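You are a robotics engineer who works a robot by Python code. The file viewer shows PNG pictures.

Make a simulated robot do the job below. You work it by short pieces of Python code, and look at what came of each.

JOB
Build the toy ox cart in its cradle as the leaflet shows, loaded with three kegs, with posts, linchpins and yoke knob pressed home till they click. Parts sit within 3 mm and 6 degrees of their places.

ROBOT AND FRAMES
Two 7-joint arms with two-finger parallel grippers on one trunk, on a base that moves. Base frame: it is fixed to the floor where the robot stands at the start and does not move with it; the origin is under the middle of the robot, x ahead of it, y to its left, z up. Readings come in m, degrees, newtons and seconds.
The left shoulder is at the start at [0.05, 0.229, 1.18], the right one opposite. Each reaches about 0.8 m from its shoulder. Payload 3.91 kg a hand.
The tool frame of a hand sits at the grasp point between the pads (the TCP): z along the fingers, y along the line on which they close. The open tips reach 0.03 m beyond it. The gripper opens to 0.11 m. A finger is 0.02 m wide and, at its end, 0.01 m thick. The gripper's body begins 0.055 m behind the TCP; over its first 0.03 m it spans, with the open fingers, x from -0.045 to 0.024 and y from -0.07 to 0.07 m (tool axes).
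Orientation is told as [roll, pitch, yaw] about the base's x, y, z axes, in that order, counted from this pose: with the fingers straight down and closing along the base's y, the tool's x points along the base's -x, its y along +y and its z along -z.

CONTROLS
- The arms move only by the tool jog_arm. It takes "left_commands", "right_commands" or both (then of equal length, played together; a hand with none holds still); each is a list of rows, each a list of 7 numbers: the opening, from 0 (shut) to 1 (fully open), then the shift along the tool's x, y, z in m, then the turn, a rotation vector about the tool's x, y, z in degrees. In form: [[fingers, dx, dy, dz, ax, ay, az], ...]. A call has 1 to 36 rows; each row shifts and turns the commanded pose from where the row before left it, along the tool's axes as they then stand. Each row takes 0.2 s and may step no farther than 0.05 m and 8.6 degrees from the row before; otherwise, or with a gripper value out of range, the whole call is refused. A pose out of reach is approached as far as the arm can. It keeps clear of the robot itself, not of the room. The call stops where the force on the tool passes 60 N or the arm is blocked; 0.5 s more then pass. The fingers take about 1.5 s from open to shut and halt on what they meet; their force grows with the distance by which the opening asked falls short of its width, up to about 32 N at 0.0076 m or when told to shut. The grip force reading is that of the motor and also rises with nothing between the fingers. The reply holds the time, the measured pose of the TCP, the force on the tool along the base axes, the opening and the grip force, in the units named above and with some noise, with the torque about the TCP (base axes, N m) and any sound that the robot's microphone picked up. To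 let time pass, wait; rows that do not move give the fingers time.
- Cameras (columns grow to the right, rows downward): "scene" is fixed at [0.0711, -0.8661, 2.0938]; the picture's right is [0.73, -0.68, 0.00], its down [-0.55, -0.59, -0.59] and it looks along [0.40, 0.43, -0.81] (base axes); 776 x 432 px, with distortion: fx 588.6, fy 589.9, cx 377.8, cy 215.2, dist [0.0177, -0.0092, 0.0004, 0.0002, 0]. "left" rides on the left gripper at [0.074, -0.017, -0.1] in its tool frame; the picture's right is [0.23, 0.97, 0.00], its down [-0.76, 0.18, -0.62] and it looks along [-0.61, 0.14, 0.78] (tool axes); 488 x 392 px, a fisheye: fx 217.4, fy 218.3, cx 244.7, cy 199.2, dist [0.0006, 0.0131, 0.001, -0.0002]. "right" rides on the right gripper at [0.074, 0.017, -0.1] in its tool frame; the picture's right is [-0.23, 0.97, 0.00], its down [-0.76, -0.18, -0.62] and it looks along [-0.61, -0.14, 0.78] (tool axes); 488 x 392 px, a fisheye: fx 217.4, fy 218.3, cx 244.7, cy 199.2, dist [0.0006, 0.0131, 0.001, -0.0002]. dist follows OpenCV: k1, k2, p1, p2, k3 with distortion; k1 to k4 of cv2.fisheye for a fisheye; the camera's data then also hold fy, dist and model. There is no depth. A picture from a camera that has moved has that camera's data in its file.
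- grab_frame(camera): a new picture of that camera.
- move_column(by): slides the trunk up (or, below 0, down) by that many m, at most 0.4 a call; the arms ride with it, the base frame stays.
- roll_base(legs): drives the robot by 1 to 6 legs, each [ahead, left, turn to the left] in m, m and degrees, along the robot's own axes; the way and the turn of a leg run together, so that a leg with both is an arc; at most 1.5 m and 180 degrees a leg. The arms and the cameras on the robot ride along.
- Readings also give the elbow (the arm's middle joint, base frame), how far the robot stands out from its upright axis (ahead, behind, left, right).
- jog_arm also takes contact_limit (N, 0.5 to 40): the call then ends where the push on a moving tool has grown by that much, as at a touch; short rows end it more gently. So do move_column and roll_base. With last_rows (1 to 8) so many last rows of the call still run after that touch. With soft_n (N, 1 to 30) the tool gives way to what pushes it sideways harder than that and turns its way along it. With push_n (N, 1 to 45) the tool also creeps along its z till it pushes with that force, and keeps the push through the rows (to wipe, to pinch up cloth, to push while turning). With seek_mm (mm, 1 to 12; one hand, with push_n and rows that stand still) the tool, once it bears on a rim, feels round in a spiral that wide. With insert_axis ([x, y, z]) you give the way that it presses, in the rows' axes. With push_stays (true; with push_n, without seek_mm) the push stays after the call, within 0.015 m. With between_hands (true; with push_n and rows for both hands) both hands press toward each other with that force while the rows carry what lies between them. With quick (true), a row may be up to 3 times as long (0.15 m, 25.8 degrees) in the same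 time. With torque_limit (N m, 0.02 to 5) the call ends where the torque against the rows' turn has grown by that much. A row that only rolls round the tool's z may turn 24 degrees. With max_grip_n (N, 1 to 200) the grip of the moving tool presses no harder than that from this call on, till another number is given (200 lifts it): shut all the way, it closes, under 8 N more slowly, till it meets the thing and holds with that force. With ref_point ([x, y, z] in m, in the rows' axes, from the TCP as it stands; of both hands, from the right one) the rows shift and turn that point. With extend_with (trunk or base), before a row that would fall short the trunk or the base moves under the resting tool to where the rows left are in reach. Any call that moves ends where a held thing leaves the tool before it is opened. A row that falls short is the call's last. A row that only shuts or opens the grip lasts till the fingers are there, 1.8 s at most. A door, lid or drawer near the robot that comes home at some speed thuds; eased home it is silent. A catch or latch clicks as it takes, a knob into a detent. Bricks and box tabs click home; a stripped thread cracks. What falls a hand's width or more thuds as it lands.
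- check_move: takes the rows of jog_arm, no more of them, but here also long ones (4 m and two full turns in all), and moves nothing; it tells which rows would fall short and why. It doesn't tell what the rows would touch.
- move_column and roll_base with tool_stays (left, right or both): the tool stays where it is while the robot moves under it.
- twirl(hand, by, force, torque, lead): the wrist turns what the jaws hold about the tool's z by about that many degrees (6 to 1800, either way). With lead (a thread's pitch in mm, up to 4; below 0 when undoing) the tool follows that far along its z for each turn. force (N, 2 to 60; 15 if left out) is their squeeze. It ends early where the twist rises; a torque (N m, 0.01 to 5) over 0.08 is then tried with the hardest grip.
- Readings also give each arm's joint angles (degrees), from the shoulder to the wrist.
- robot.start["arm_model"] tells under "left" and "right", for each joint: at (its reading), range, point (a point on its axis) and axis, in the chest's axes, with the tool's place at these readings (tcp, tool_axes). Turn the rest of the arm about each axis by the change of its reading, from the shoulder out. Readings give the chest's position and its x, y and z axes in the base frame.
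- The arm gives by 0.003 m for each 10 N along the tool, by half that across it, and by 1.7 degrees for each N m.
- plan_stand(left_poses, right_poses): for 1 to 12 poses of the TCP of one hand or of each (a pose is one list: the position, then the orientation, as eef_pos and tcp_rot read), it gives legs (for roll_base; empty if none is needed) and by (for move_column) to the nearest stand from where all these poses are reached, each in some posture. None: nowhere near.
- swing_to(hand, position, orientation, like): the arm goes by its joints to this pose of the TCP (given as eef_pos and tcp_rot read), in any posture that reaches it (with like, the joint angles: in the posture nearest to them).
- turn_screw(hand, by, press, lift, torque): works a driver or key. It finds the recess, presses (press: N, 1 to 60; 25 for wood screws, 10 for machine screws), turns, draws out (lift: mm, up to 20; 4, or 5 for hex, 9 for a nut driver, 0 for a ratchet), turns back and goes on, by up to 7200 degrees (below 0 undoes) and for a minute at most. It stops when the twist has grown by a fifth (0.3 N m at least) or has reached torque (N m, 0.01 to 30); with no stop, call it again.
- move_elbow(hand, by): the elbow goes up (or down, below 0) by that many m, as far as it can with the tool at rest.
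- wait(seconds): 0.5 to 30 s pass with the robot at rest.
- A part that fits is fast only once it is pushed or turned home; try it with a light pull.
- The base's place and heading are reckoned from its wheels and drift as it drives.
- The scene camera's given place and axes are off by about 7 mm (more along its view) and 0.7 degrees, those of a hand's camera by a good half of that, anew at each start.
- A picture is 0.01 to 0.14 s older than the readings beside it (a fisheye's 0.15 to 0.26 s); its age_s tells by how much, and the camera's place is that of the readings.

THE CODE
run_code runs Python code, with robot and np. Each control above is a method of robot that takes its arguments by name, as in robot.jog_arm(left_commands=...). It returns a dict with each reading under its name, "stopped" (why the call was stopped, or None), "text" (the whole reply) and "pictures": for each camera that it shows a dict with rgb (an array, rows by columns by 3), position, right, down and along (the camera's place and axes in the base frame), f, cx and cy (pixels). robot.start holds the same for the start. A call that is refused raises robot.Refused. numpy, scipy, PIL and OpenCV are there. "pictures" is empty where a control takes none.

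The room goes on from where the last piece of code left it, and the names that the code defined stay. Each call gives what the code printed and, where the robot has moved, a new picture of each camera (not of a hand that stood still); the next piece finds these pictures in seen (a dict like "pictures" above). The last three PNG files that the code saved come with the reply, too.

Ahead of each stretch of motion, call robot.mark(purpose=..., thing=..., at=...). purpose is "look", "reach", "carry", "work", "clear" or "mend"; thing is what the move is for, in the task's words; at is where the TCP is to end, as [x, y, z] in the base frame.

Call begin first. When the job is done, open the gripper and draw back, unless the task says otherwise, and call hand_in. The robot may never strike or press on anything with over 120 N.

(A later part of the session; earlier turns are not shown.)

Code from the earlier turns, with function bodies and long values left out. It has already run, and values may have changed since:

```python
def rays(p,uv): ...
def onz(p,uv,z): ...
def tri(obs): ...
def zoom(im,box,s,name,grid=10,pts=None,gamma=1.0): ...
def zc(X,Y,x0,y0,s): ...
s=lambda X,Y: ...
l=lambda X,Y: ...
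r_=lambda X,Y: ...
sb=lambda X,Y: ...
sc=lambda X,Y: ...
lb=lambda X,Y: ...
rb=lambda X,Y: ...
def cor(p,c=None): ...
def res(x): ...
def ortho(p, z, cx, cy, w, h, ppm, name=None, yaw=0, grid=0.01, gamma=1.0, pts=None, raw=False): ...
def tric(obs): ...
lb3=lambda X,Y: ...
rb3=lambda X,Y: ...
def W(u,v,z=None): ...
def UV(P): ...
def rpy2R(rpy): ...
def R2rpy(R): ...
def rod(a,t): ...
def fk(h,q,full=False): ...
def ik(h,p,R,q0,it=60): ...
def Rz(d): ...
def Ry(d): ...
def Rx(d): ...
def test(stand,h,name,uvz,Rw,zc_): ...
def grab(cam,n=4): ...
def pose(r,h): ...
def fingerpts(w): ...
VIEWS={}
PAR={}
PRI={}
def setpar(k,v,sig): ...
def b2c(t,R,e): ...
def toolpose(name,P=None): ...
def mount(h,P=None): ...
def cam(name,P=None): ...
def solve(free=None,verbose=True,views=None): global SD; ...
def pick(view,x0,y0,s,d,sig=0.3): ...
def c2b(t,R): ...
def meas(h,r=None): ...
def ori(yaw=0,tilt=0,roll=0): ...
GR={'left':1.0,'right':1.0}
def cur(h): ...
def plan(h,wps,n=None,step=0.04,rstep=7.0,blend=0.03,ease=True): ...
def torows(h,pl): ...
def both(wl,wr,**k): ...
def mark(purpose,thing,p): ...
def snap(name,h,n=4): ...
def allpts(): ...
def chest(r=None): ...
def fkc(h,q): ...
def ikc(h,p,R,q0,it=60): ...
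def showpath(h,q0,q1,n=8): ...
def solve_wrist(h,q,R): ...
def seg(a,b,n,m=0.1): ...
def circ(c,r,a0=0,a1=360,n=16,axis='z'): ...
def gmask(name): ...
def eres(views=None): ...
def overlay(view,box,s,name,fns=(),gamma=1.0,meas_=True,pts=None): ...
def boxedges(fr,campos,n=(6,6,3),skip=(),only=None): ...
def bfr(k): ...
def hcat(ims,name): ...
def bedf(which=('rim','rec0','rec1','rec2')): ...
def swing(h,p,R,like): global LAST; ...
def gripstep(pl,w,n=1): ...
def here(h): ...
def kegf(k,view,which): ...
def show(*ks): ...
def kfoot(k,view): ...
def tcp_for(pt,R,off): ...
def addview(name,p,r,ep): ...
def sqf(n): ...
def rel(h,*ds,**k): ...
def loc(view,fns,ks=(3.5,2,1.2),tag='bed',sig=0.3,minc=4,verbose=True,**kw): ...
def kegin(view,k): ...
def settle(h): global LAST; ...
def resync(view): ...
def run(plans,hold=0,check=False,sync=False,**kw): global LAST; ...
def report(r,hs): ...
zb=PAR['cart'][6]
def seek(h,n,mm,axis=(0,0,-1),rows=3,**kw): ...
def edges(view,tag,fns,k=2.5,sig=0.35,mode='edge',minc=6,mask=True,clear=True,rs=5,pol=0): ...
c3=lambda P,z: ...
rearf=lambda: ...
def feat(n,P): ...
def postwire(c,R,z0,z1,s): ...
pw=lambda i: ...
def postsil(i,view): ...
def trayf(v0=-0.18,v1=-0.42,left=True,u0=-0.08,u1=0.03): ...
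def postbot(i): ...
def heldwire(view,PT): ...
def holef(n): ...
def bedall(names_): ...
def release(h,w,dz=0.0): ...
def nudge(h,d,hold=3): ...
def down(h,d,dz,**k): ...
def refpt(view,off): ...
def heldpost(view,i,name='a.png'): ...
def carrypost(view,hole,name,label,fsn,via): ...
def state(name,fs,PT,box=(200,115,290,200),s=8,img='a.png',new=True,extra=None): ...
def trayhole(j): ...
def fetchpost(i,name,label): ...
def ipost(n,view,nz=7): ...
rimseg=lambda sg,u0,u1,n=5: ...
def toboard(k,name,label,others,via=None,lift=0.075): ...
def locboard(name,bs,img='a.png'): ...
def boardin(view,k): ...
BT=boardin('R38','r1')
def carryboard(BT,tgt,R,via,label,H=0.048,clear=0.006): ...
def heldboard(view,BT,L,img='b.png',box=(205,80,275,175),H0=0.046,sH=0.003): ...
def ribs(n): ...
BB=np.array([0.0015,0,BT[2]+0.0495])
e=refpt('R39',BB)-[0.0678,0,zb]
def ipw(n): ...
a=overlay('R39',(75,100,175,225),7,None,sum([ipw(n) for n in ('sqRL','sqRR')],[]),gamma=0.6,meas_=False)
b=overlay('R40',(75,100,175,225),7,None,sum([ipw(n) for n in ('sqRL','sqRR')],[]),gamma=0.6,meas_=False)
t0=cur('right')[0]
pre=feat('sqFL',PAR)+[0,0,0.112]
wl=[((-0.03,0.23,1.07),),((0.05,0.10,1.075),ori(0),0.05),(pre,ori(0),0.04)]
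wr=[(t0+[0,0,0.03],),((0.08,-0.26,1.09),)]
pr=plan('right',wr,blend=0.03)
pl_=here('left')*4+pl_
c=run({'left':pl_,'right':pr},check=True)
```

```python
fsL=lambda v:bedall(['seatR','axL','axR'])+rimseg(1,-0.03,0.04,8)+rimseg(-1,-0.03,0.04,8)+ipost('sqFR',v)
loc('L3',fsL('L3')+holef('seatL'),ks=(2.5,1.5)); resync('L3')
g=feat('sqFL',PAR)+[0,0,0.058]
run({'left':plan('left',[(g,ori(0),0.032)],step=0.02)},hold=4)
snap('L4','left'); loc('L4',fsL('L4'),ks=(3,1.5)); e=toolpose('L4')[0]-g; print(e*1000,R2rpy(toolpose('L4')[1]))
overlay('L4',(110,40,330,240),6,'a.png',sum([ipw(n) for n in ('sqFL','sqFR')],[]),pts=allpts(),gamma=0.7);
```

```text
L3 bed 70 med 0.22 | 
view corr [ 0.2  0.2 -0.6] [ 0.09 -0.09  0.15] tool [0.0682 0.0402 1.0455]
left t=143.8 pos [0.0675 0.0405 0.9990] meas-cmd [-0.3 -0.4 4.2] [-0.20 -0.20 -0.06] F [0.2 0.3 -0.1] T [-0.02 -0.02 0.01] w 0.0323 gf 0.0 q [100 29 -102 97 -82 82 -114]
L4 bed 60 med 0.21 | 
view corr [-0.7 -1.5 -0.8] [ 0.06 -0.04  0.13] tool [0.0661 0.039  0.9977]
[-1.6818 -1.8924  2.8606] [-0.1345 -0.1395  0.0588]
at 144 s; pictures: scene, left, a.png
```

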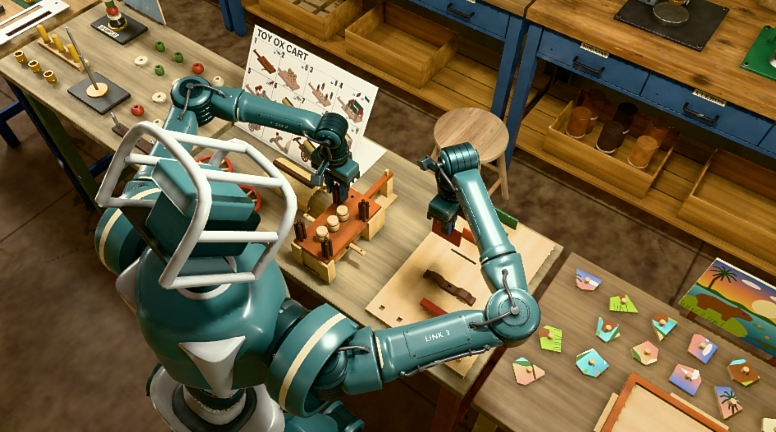

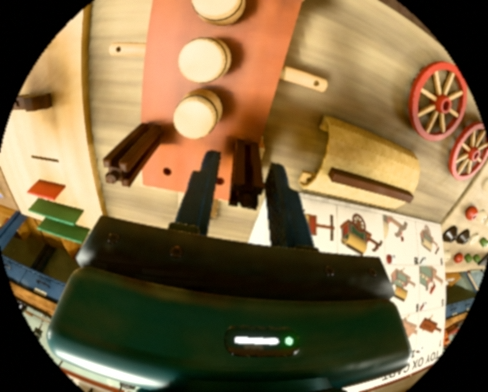

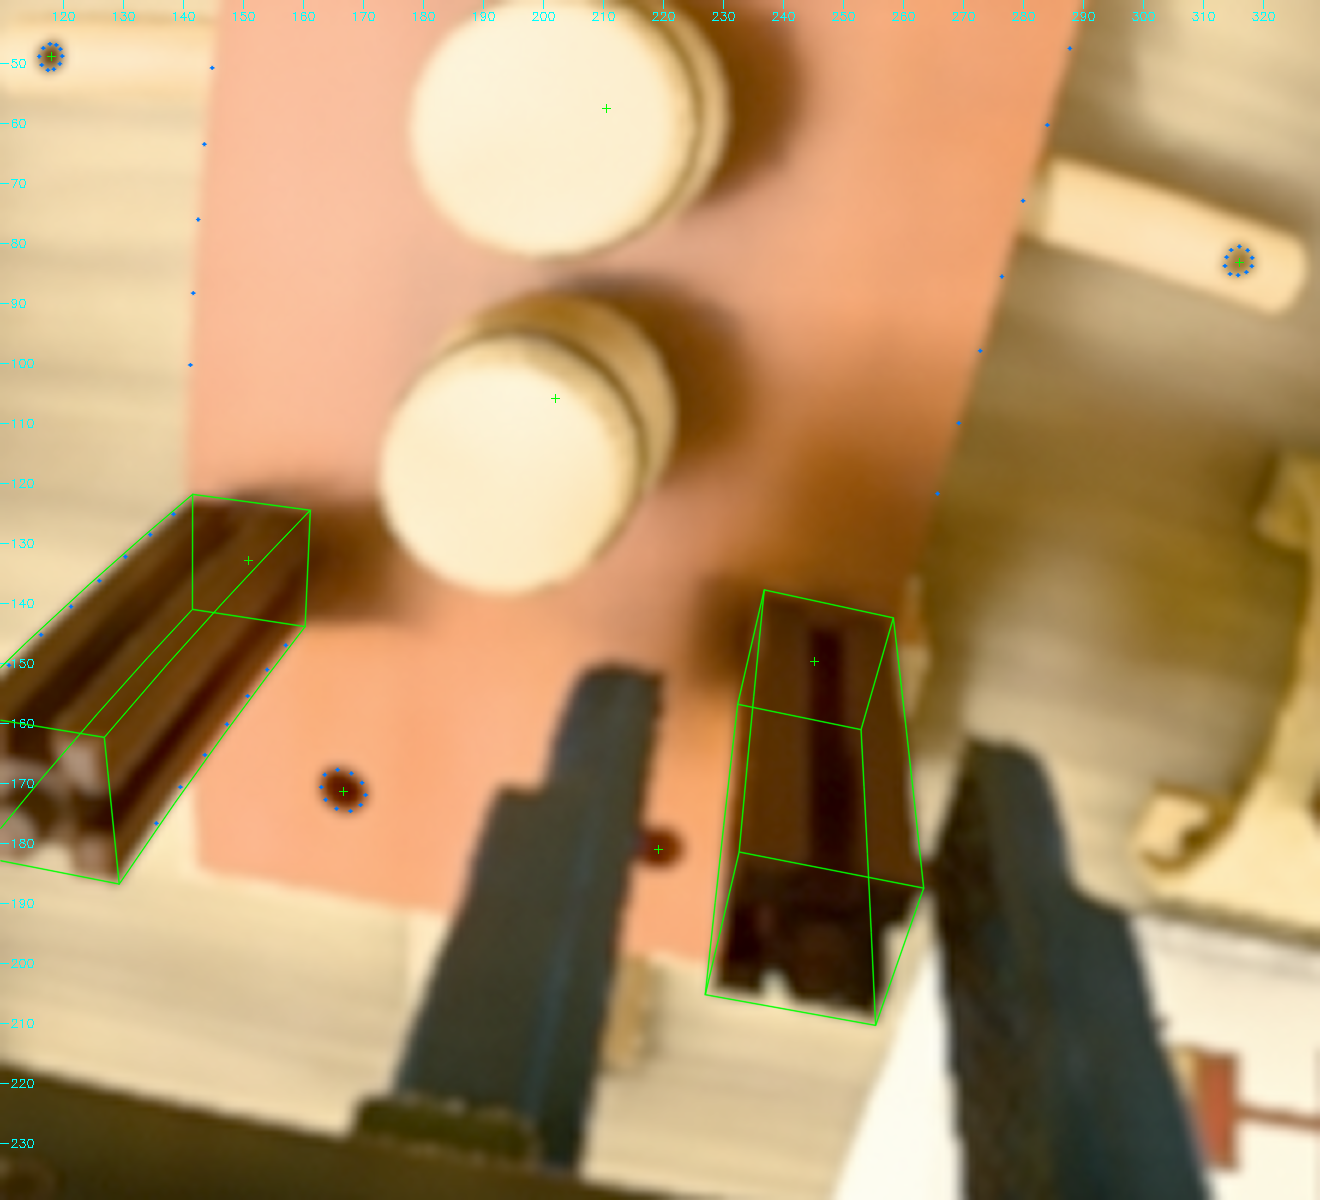

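```python
resync('L4'); nudge('left',-e*[0.9,0.9,1],hold=4)
snap('L5','left'); loc('L5',fsL('L5'),ks=(3,1.5)); e=toolpose('L5')[0]-g; print(e*1000,R2rpy(toolpose('L5')[1]))
```

```text
left t=144.9 pos [0.0695 0.0409 0.9963] meas-cmd [1.9 0.2 1.5] [-0.20 -0.20 -0.06] F [-0.0 0.0 0.1] T [0.02 0.02 0.01] w 0.0323 gf 0.0 q [100 29 -102 97 -82 82 -115]
L5 bed 60 med 0.23 | 
view corr [-0.7 -0.3 -0.8] [ 0.04 -0.08  0.22] tool [0.0687 0.0409 0.9952]
[0.8958 0.043  0.3657] [-0.1528 -0.1743  0.1066]
at 145 s; pictures: scene
```

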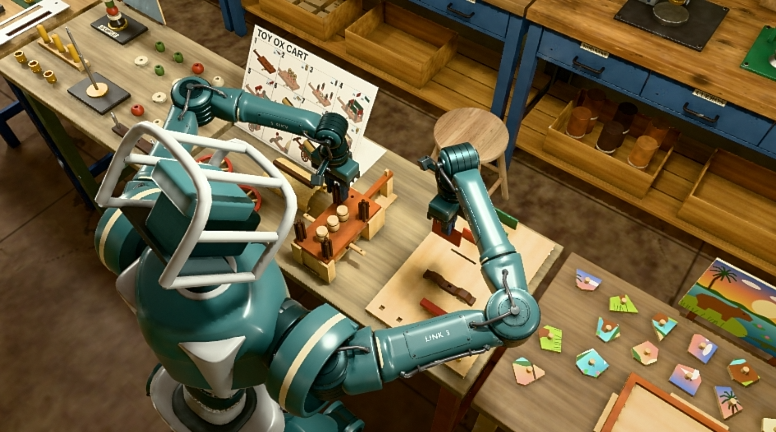

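```python
resync('L5')
run({'left':gripstep(here('left'),0.0)[1:]},hold=3,max_grip_n=25)
snap('L6','left'); loc('L6',fsL('L6'),ks=(3,1.5))
run({'left':rel('left',[0,0,0.0025],step=0.001)},hold=4)
snap('L7','left'); PRI['view_L7'][1][:]=np.r_[[0.003]*3,[0.02]*3]; loc('L7',fsL('L7'),ks=(3,1.5))
print('hand relative to bed before/after',toolpose('L6')[0],toolpose('L7')[0])
hcat([zoom(VIEWS[v]['p'],(140,90,290,220),5,None,gamma=0.7) for v in ('L6','L7')],'a.png')
```

```text
left t=146.5 pos [0.0695 0.0409 0.9963] meas-cmd [0.8 -0.1 1.1] [-0.20 -0.20 -0.06] F [-0.1 0.3 -0.1] T [-0.01 -0.01 0.01] w 0.0177 gf 22.1 q [100 29 -102 97 -82 82 -115]
L6 bed 60 med 0.22 | 
view corr [-0.8 -0.4 -0.8] [ 0.05 -0.06  0.21] tool [0.0686 0.0408 0.9951]
left t=148.2 pos [0.0690 0.0425 0.9971] meas-cmd [0.4 1.6 -0.6] [-0.30 -0.20 -0.06] F [0.2 -0.4 -0.8] T [0.00 0.00 -0.02] w 0.0177 gf 22.2 q [100 29 -102 97 -82 82 -115]
L7 bed 60 med 0.22 | 
view corr [-1.  -1.   0.2] [ 0.11 -0.13  0.12] tool [0.068  0.0406 0.9978]
hand relative to bed before/after [0.0686 0.0408 0.9951] [0.068  0.0406 0.9978]
at 148 s; pictures: scene, left, a.png
```

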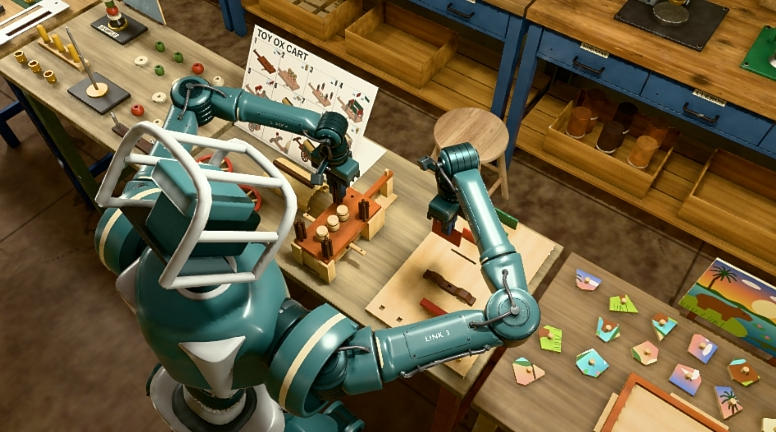

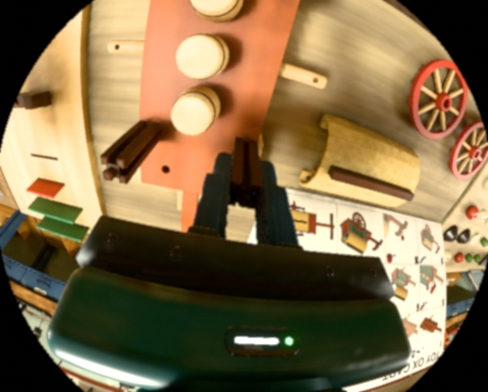

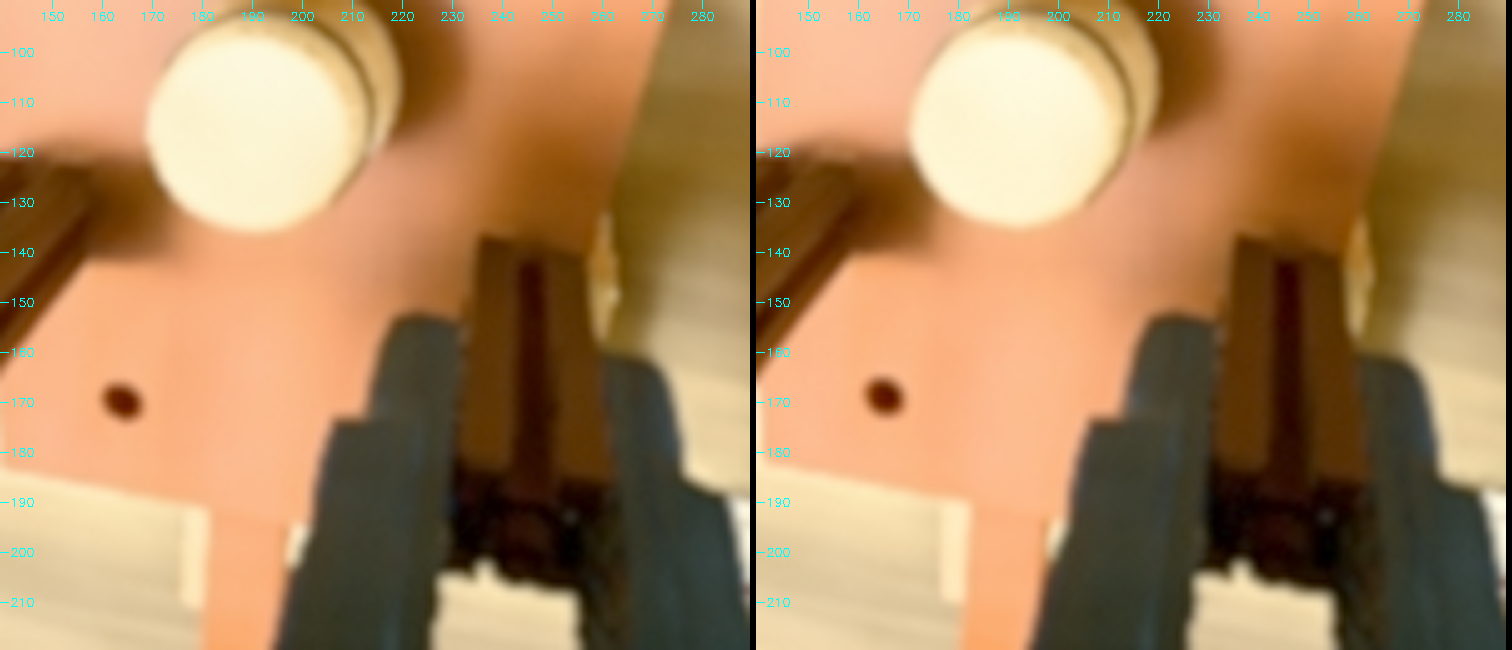

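```python
t,R=toolpose('L6'); PL=R.T@(feat('sqFL',PAR)-t); resync('L7')
mark('mend','front left post',cur('left')[0]+[0,0,0.009])
run({'left':rel('left',[0.0003,0,0.0092],step=0.004)},hold=4,max_grip_n=200)
snap('L8','left'); loc('L8',fsL('L8'),ks=(3,1.5)); e=refpt('L8',PL)-feat('sqFL',PAR); print(e*1000)
```

```text
left t=149.9 pos [0.0694 0.0421 1.0072] meas-cmd [1.0 1.5 0.2] [-0.20 -0.20 -0.06] F [-0.1 -0.4 -0.3] T [0.00 0.02 -0.03] w 0.0177 gf 22.4 q [101 29 -101 97 -81 83 -115]
L8 bed 60 med 0.23 | 
view corr [-0.9 -1.3 -0.6] [ 0.02 -0.06  0.1 ] tool [0.0683 0.0406 1.0066]
[-0.2789 -0.2061 11.4939]
at 150 s; pictures: scene, left
```

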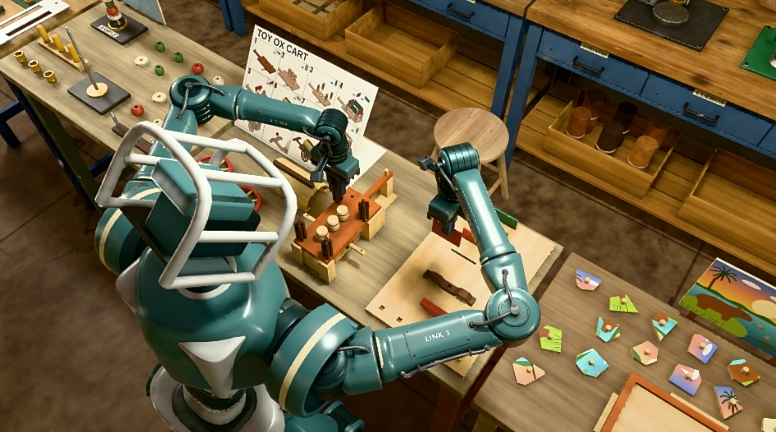

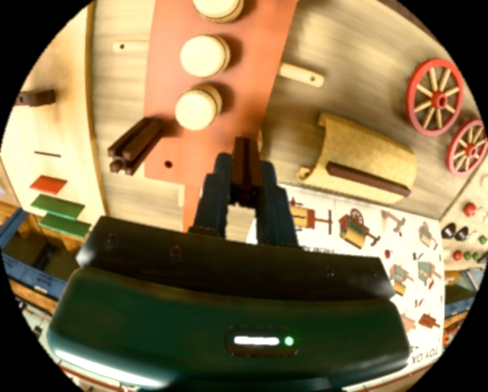

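```python
resync('L8')
run({'left':down('left',(0.0001,0.0001),e[2]+0.004,step=0.0015,first=0.001)},contact_limit=9); settle('left')
snap('L9','left'); loc('L9',fsL('L9'),ks=(3,1.5)); e=refpt('L9',PL)-feat('sqFL',PAR); print(e*1000)
```

```text
left t=152.4 pos [0.0701 0.0422 0.9948] meas-cmd [1.7 1.4 3.7] [-0.10 -0.30 0.04] F [1.5 1.1 6.9] T [0.11 0.12 0.00] w 0.0177 gf 21.9 q [100 29 -102 97 -83 82 -115]
   ['heard: snap']
left t=152.9 pos [0.0701 0.0422 0.9948] meas-cmd [1.7 1.4 3.7] [-0.10 -0.30 0.04] F [1.5 1.6 6.2] T [0.11 0.06 -0.01] w 0.0177 gf 21.9 q [100 29 -102 97 -82 82 -115]
L9 bed 60 med 0.24 | 
view corr [-0.6 -1.  -0.3] [ 0.06 -0.07  0.03] tool [0.0684 0.0407 0.9952]
[-0.0514 -0.0343  0.0522]
at 153 s; pictures: scene, left
```

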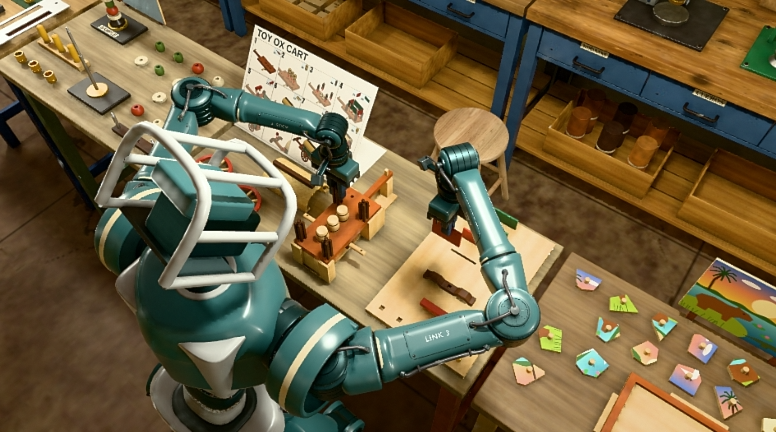

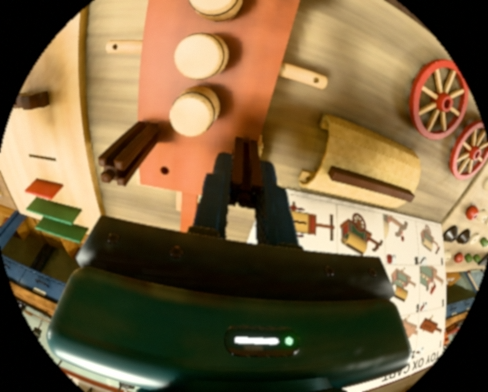

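```python
mark('clear','front left post',(-0.03,0.26,1.07))
release('left',0.034,0.002)
t0=cur('left')[0]
pl_=plan('left',[(t0+[0,0,0.075],),((0.02,0.18,1.08),),((-0.03,0.28,1.07),ori(0),0.05)],blend=0.03)
tp=tcp_for([0.0678,0,zb+0.067],ori(-90),BB)
pr=here('right')*6+plan('right',[(tp+[0,0,0.025],ori(-90)),(tp,ori(-90))],blend=0.025)
c=run({'left':pl_,'right':pr},check=True); assert 'every row' in c['text']
mark('carry','first red board',tp); run({'left':pl_,'right':pr},hold=4)
fsF=lambda v:bedall(['seatL','seatR','axL'])+rimseg(1,-0.05,0.05,8)+sum([ipost(n,v) for n in ('sqFL','sqRL')],[])
def boardstate(name,fsf,tgt,post,box=(205,70,265,135),s=13):
    snap(name,'right'); loc(name,fsf(name),ks=(3,1.5)); e=refpt(name,BB)-[tgt[0],tgt[1],zb]
    print('board bottom error mm',e*1000,'rpy',R2rpy(toolpose(name)[1])); resync(name)
    overlay(name,box,s,'a.png',ribs(post),gamma=0.6,meas_=False); return e
e=boardstate('R41',fsF,(0.0678,0),'sqFL')
```

```text
left t=153.6 pos [0.0697 0.0405 0.9937] meas-cmd [1.4 -0.2 0.6] [-0.10 -0.10 0.04] F [0.2 0.1 0.5] T [0.04 -0.03 0.02] w 0.0336 gf 0.1 q [100 29 -102 96 -82 82 -115]
16 rows: every row is in reach
left t=157.7 pos [-0.0266 0.2826 1.0731] meas-cmd [3.4 2.6 3.1] [0.10 -0.10 -0.06] F [0.1 -0.4 0.0] T [-0.01 -0.01 -0.01] w 0.0498 gf 0.1 q [114 76 -101 118 -79 98 -139]
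right t=157.7 pos [0.0665 -0.0027 1.0659] meas-cmd [-1.3 -1.2 1.9] [-0.30 -0.00 0.04] F [0.0 0.3 0.1] T [0.02 -0.00 -0.01] w 0.004 gf 31.7 q [97 2 -85 75 -85 97 -16]
R41 bed 63 med 0.22 | 
view corr [ 1.2 -0.2 -0.6] [ 0.06  0.04 -0.09] tool [ 0.0682 -0.0023  1.0647]
board bottom error mm [ 0.3099 -1.0585 67.7304] rpy [ -0.0866  -0.2638 -90.0632]
at 158 s; pictures: scene, right, left, a.png
```

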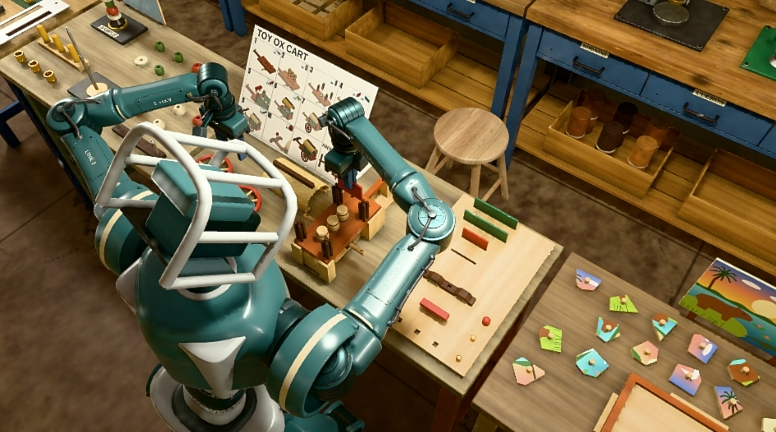

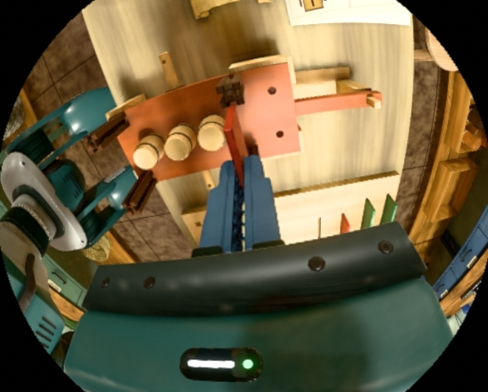

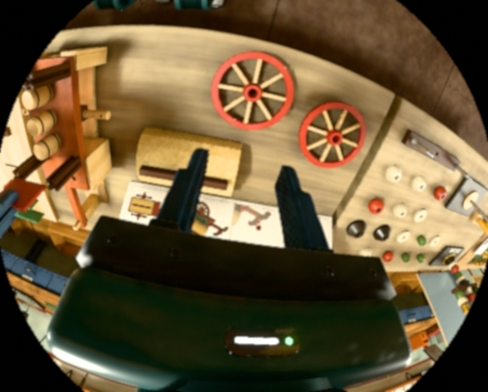

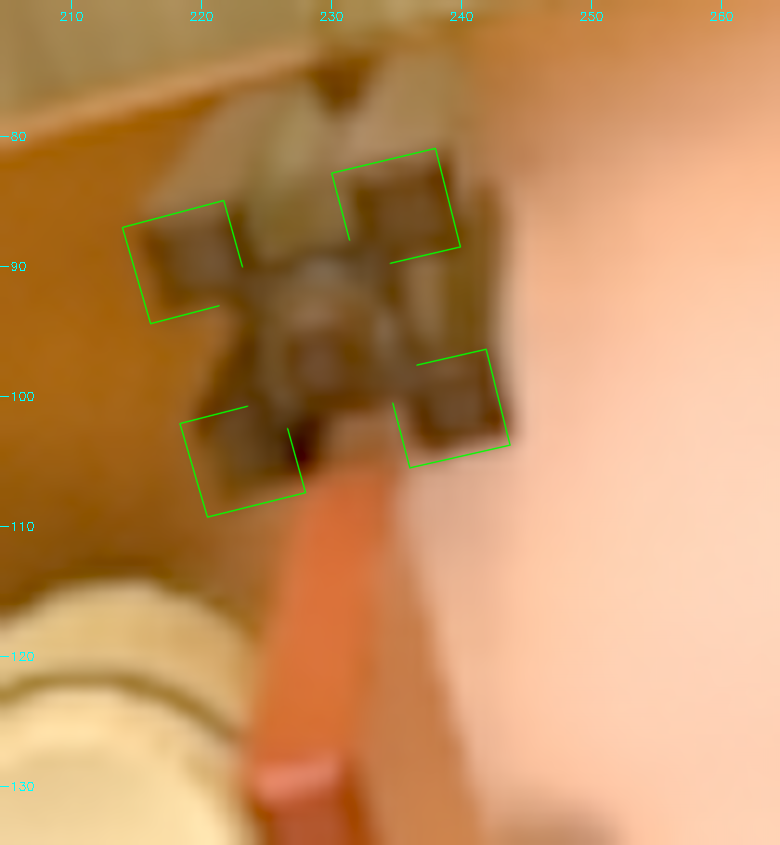

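```python
nudge('right',[-0.0001,0.0008,-0.003],hold=3)
e=boardstate('R42',fsF,(0.0678,0),'sqFL')
```

```text
right t=158.6 pos [0.0665 -0.0025 1.0630] meas-cmd [-1.6 -1.1 1.3] [-0.30 -0.00 0.04] F [0.0 -0.1 -0.1] T [0.04 -0.03 -0.04] w 0.004 gf 32.0 q [97 2 -85 75 -85 97 -16]
R42 bed 66 med 0.25 | 
view corr [-0.3 -0.3 -0.7] [-0.04 -0.05 -0.09] tool [ 0.0678 -0.002   1.0616]
board bottom error mm [ 0.0435 -0.8755 64.6384] rpy [  0.0435  -0.3138 -90.0634]
at 159 s; pictures: scene, a.png
```

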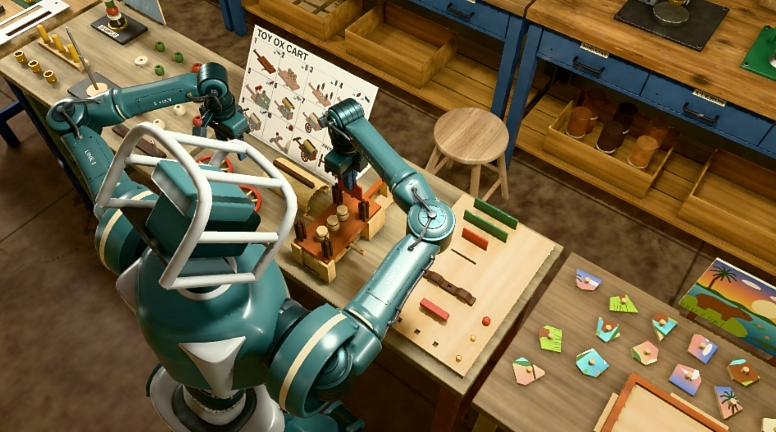

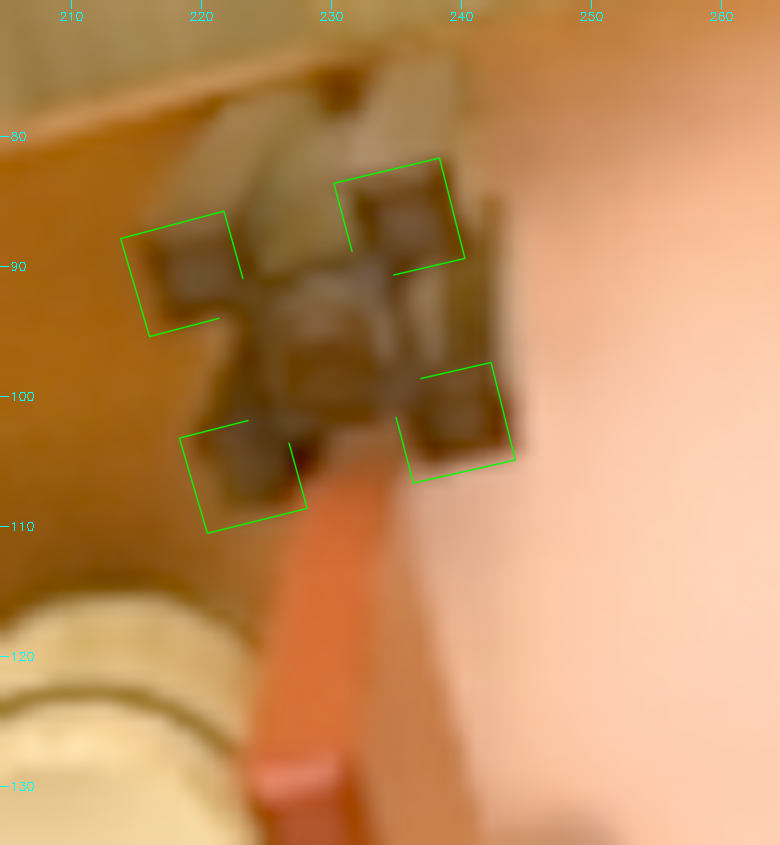

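```python
def entry(h,d,dz,step=0.0008,lim=2.0):
    t,R=cur(h); assert np.abs(d).max()<0.004
    p=t+[d[0],d[1],0]; n=int(np.ceil(dz/step))
    r=run({h:[(p,R,GR[h])]*2+[(p+[0,0,-dz*(i+1)/n],R,GR[h]) for i in range(n)]},hold=2,contact_limit=lim)
    if r['stopped']: settle(h)
    return r
entry('right',(0.0,0.0007),0.008)
e=boardstate('R43',fsF,(0.0678,0),'sqFL')
```

```text
right t=160.4 pos [0.0665 -0.0010 1.0600] meas-cmd [-1.3 0.3 6.4] [-0.40 0.10 -0.16] F [0.4 -0.2 -0.5] T [0.01 -0.01 -0.02] w 0.004 gf 32.4 q [96 2 -86 75 -85 97 -16]
   ['heard: pop', "stopped in row 6 (right hand): the force on the tool changed by as much as was asked; the commanded pose now lies on the row's line, as far along as the tool got"]
right t=160.9 pos [0.0665 -0.0009 1.0602] meas-cmd [-0.1 0.1 0.2] [-0.30 0.20 0.04] F [-0.1 0.1 0.0] T [0.00 0.01 0.00] w 0.004 gf 31.8 q [96 2 -86 75 -85 97 -16]
R43 bed 63 med 0.27 | 
view corr [ 0.6 -0.7  0.3] [-0.03 -0.1  -0.14] tool [ 0.0675 -0.001   1.0599]
board bottom error mm [-0.4056  0.1535 62.8944] rpy [ -0.0787  -0.2905 -90.0869]
at 161 s; pictures: scene, a.png
```

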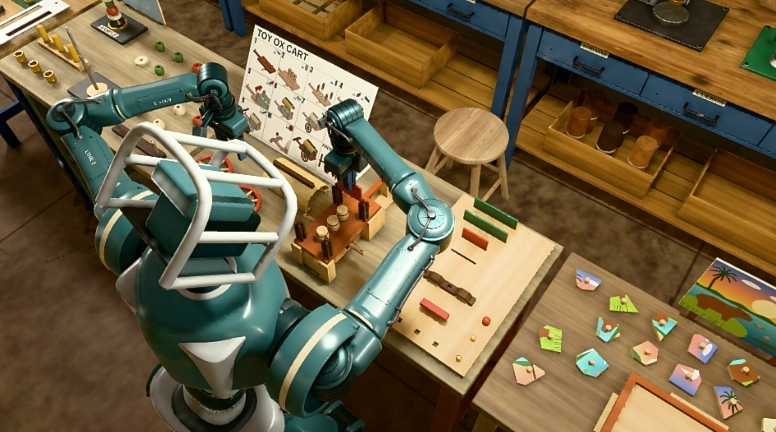

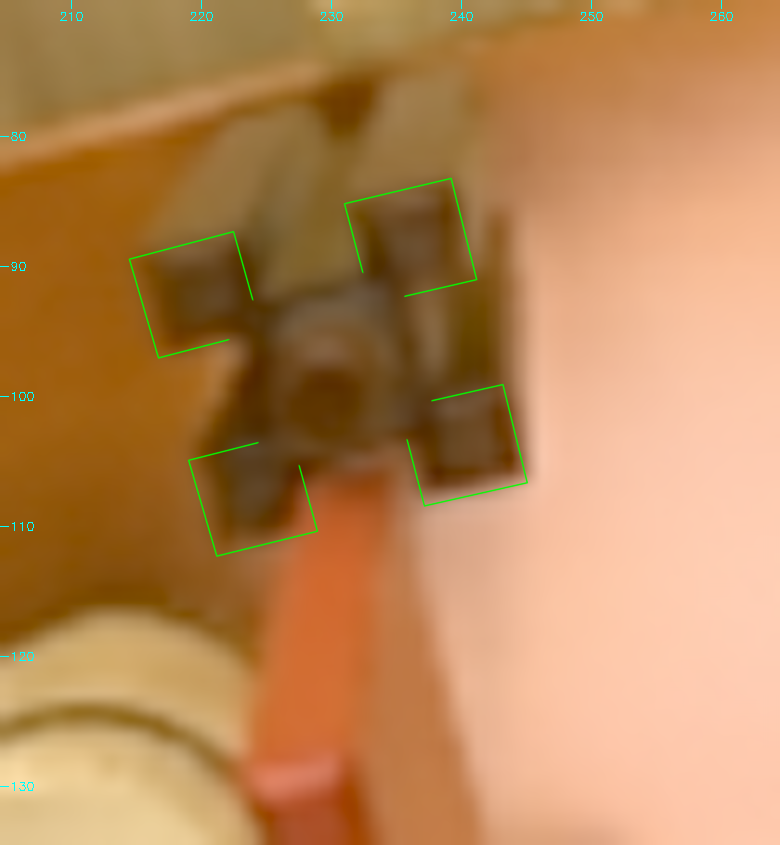

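```python
t,R=cur('right'); run({'right':[(t+[0.0006,-0.0001,0.0015],R,0.0)]},hold=5,max_grip_n=2.5)
e=boardstate('R44',fsF,(0.0678,0),'sqFL',box=(205,70,275,175),s=10)
```

```text
right t=162.2 pos [0.0680 0.0001 1.0633] meas-cmd [-0.1 1.3 1.9] [-0.30 0.20 0.04] F [0.1 0.1 -0.2] T [0.01 -0.00 -0.05] w 0.0048 gf 3.5 q [97 2 -85 74 -85 97 -16]
R44 bed 63 med 0.23 | 
view corr [ 0.2 -1.2 -0.7] [ 0.01  0.05 -0.17] tool [ 0.0688 -0.0004  1.0618]
board bottom error mm [ 0.8085  0.7691 64.8243] rpy [ -0.1695  -0.3089 -90.1321]
at 162 s; pictures: scene, a.png
```

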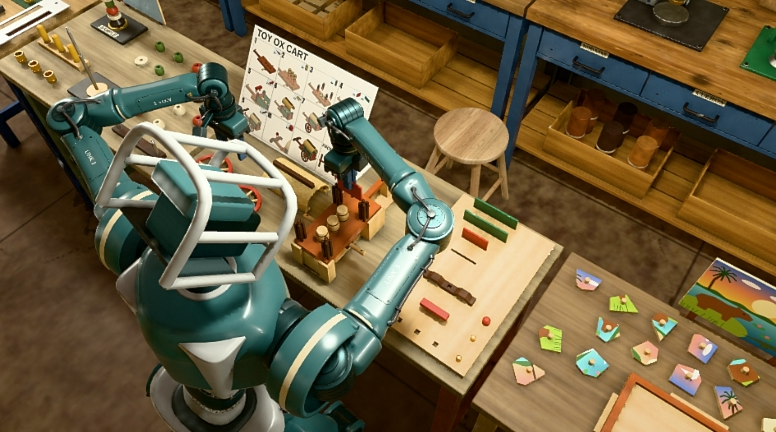

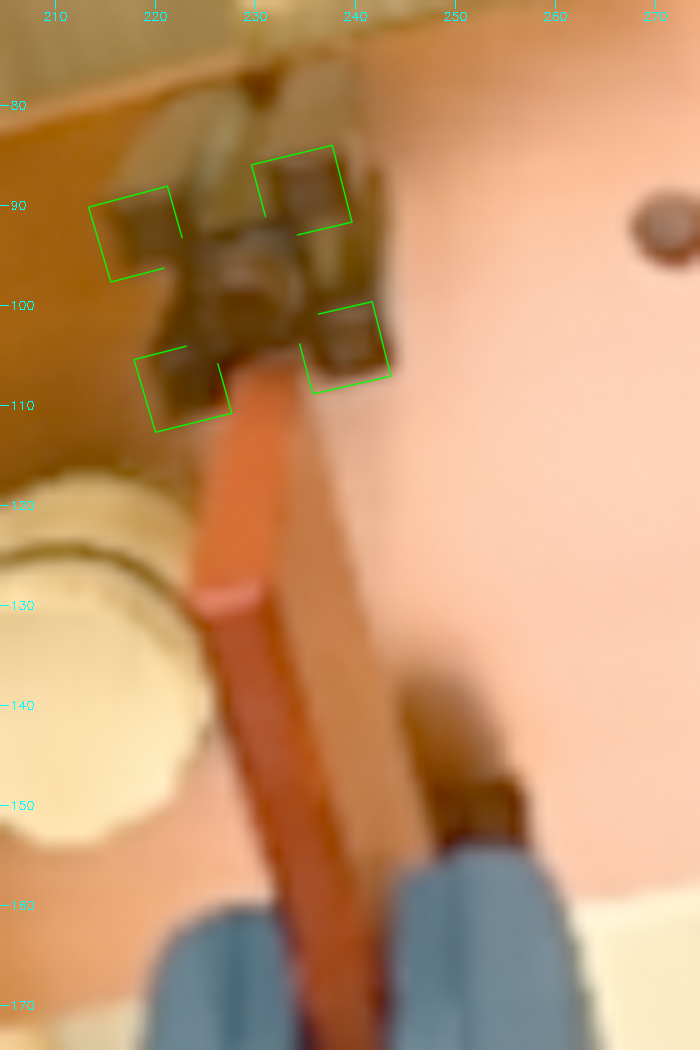

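```python
entry('right',(-0.0001,-0.0002),0.007,step=0.0007,lim=1.5)
e=boardstate('R45',fsF,(0.0678,0),'sqFL',box=(205,70,275,175),s=10)
```

```text
right t=165.2 pos [0.0680 0.0010 1.0562] meas-cmd [-0.7 1.6 1.4] [-0.30 0.20 0.04] F [0.1 0.0 0.1] T [-0.00 -0.02 0.00] w 0.0048 gf 4.1 q [96 2 -86 75 -85 96 -16]
   ['heard: pop']
R45 bed 64 med 0.23 | 
view corr [-0.6 -1.3 -1.4] [ 0.06 -0.02 -0.18] tool [ 0.0678 -0.0002  1.0542]
board bottom error mm [-0.0928  1.0513 57.1821] rpy [ -0.1301  -0.257  -90.1473]
at 165 s; pictures: scene, right, a.png
```

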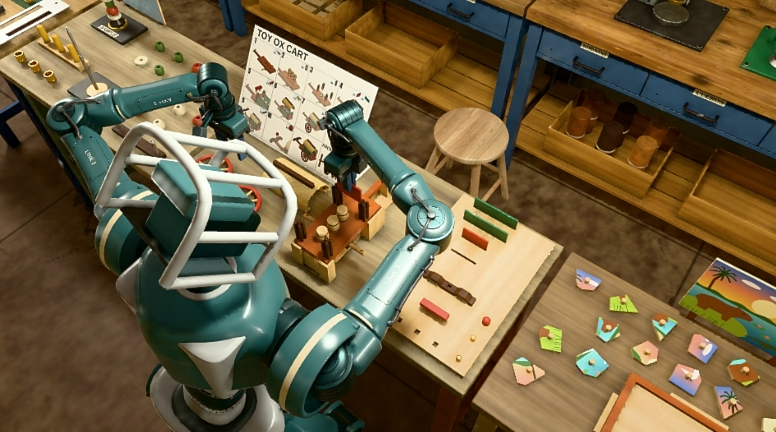

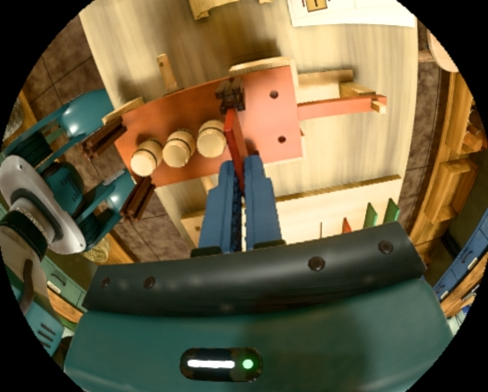

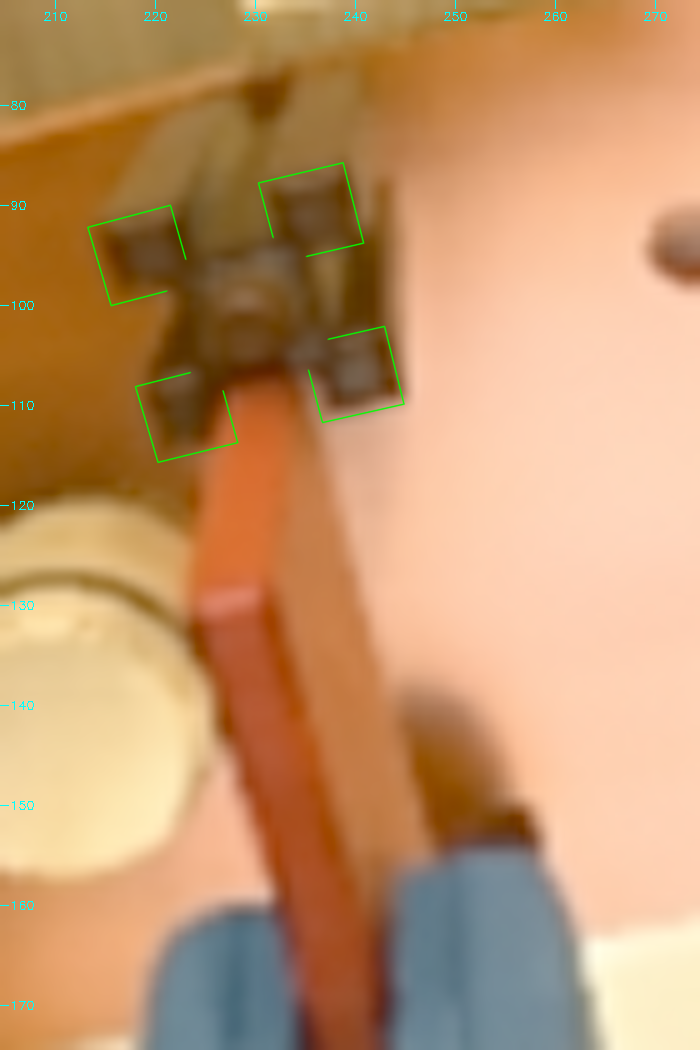

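```python
t,R=cur('right'); pl=[(t+[0,-0.0009,-0.001],R,0.0)]
n=12; pl+=[(t+[0,-0.0009,-0.001-0.030*(i+1)/n],R,0.0) for i in range(n)]
mark('carry','first red board',t+[0,0,-0.057])
run({'right':pl},hold=3,max_grip_n=1)
e=boardstate('R46',fsF,(0.0678,0),'sqFL',box=(195,70,285,185),s=8)
```

```text
right t=168.5 pos [0.0673 -0.0011 1.0259] meas-cmd [-0.5 0.0 2.7] [-0.30 0.20 0.04] F [-0.0 0.3 -0.2] T [0.02 -0.01 -0.03] w 0.0049 gf 3.5 q [93 3 -88 76 -88 93 -16]
R46 bed 62 med 0.21 | 
view corr [-0.1 -0.7 -0.6] [-0.01  0.17 -0.19] tool [ 0.0682 -0.0013  1.024 ]
board bottom error mm [ 0.062  -0.1495 27.0406] rpy [ -0.338   -0.2916 -90.1658]
at 169 s; pictures: scene, right, a.png
```

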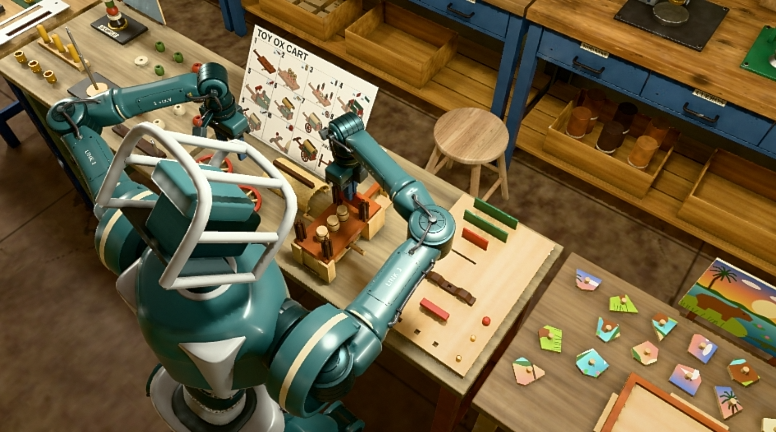

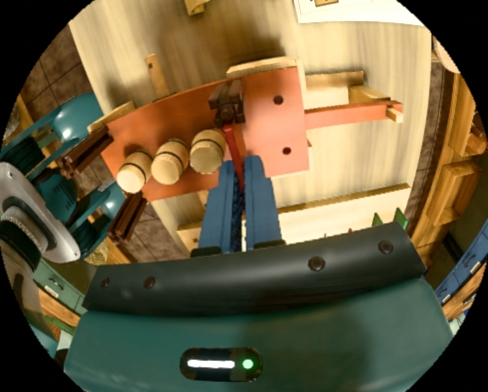

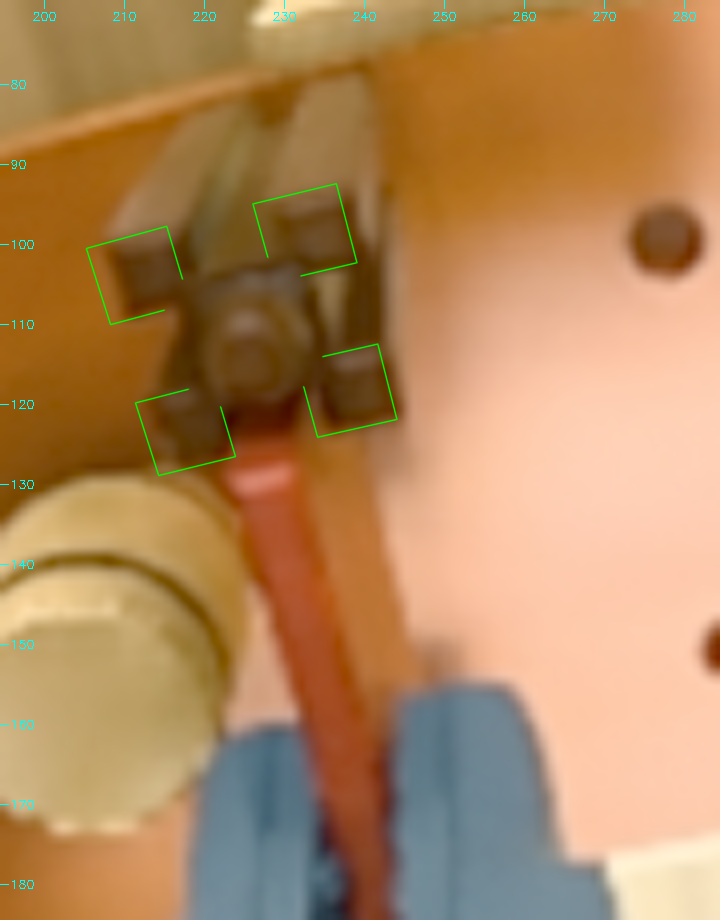

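```python
t,R=cur('right'); pl=[(t+[0,0,-0.003*(i+1)],R,0.0) for i in range(8)]+[(t+[0,0,-0.024-0.001*(i+1)],R,0.0) for i in range(6)]
r=run({'right':pl},hold=2,contact_limit=1.5)
if r['stopped']: settle('right')
e=boardstate('R47',fsF,(0.0678,0),'sqFL',box=(185,70,295,195),s=8)
```

```text
right t=171.6 pos [0.0673 -0.0009 0.9976] meas-cmd [-0.9 0.5 3.6] [-0.30 0.20 0.04] F [0.2 0.4 -0.1] T [0.01 0.01 -0.02] w 0.0049 gf 2.9 q [91 3 -90 76 -90 91 -16]
   ["stopped in row 13 (right hand): the force on the tool changed by as much as was asked; the commanded pose now lies on the row's line, as far along as the tool got"]
right t=172.1 pos [0.0673 -0.0009 0.9976] meas-cmd [0.0 0.0 0.0] [-0.30 0.20 0.04] F [-0.0 0.1 -0.3] T [0.02 -0.00 -0.02] w 0.0049 gf 3.4 q [91 3 -90 76 -89 91 -16]
R47 bed 63 med 0.16 | 
view corr [ 0.5 -1.3  0.1] [-0.01  0.3  -0.13] tool [ 0.0686 -0.0013  0.9975]
board bottom error mm [ 0.4131 -0.1299  0.4978] rpy [ -0.393   -0.2885 -90.1262]
at 172 s; pictures: scene, right, a.png
```

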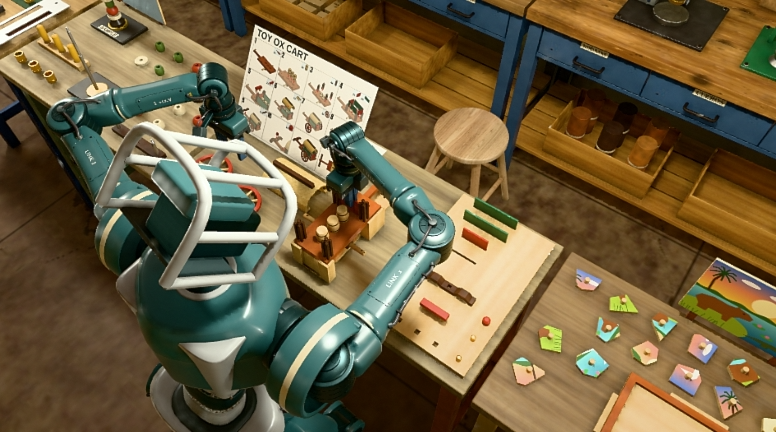

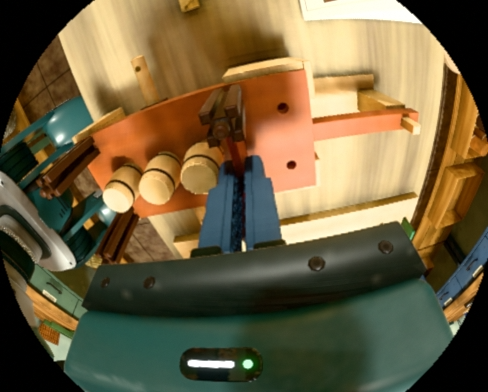

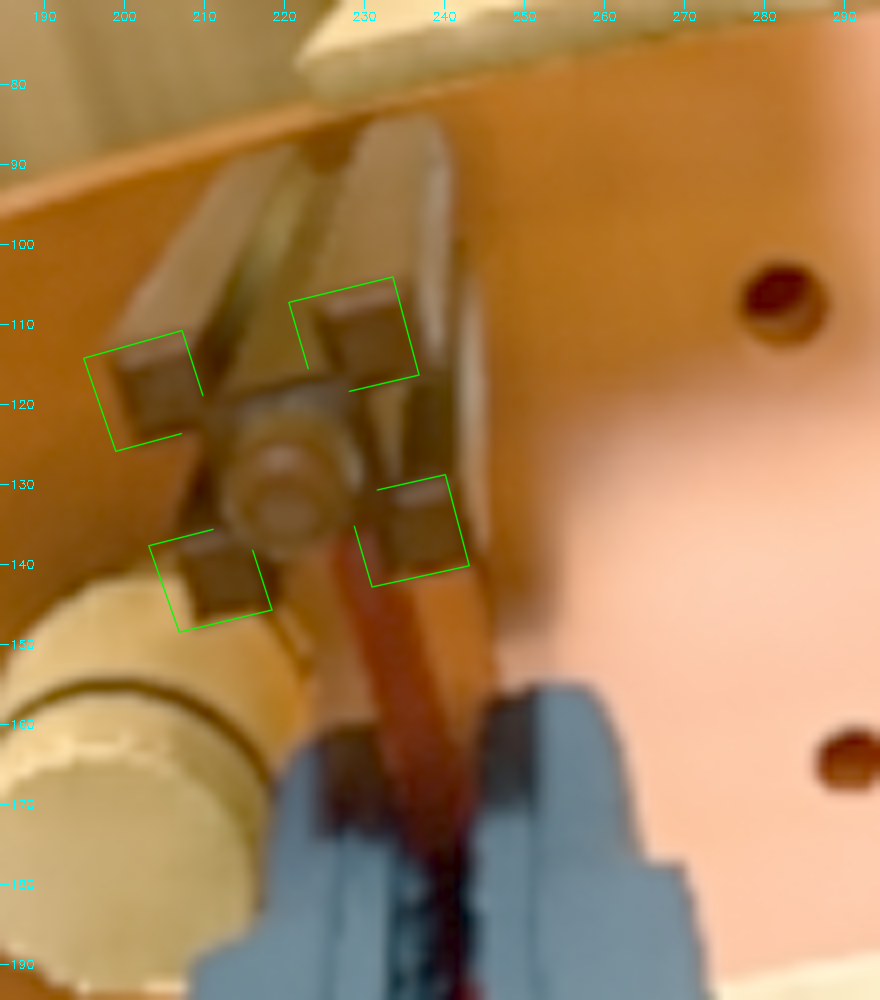

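```python
mark('clear','first red board',cur('right')[0]+[0,0,0.05])
release('right',0.009)
t0=cur('right')[0]; g=feat('sqFR',PAR)+[0,0,0.058]
pl=plan('right',[(t0+[0,0,0.02],None,0.009),(t0+[0,0,0.058],None,0.03),(g+[0,0,0.06],ori(-90),0.032),(g,ori(-90),0.032)],step=0.02,blend=0.012)
print(np.round([np.r_[p[0],p[2]*0.11] for p in pl],3))
mark('mend','front right post (heard a pop)',g); run({'right':pl},hold=4,max_grip_n=200)
fsFR=lambda v:bedall(['seatL','seatR','axL'])+rimseg(1,-0.05,0.04,8)+rimseg(1,0.09,0.115,4)+sum([ipost(n,v) for n in ('sqRL','sqRR')],[])
snap('R48','right'); loc('R48',fsFR('R48'),ks=(3,1.5)); e=toolpose('R48')[0]-g; print(e*1000,R2rpy(toolpose('R48')[1]))
overlay('R48',(60,0,340,240),5,'a.png',sum([ipw(n) for n in ('sqFL','sqFR')],[]),pts=allpts(),gamma=0.7);
```

```text
right t=173.1 pos [0.0669 -0.0012 0.9978] meas-cmd [-1.7 0.1 0.3] [-0.30 0.20 0.04] F [0.4 0.1 0.1] T [-0.04 0.01 -0.01] w 0.0082 gf 0.0 q [91 3 -90 77 -89 91 -16]
[[ 0.069 -0.001  1.003  0.009]
 [ 0.069 -0.001  1.016  0.009]
 [ 0.069 -0.001  1.034  0.018]
 [ 0.069 -0.003  1.05   0.028]
 [ 0.068 -0.016  1.055  0.031]
 [ 0.068 -0.033  1.054  0.032]
 [ 0.068 -0.041  1.044  0.032]
 [ 0.068 -0.041  1.026  0.032]
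 [ 0.068 -0.041  1.01   0.032]
 [ 0.068 -0.041  1.     0.032]
 [ 0.068 -0.041  0.995  0.032]]
right t=176.2 pos [0.0651 -0.0414 0.9975] meas-cmd [-2.7 -0.6 2.7] [-0.10 -0.30 0.04] F [0.4 -0.2 0.0] T [-0.01 -0.01 -0.01] w 0.0315 gf 0.0 q [90 10 -89 84 -90 91 -16]
R48 bed 68 med 0.21 | 
view corr [-0.8 -1.1 -0.4] [ 0.1   0.13 -0.13] tool [ 0.0659 -0.0417  0.995 ]
[-1.8737 -0.8003  0.2258] [  0.1073   0.0062 -90.1288]
at 176 s; pictures: scene, right, a.png
```

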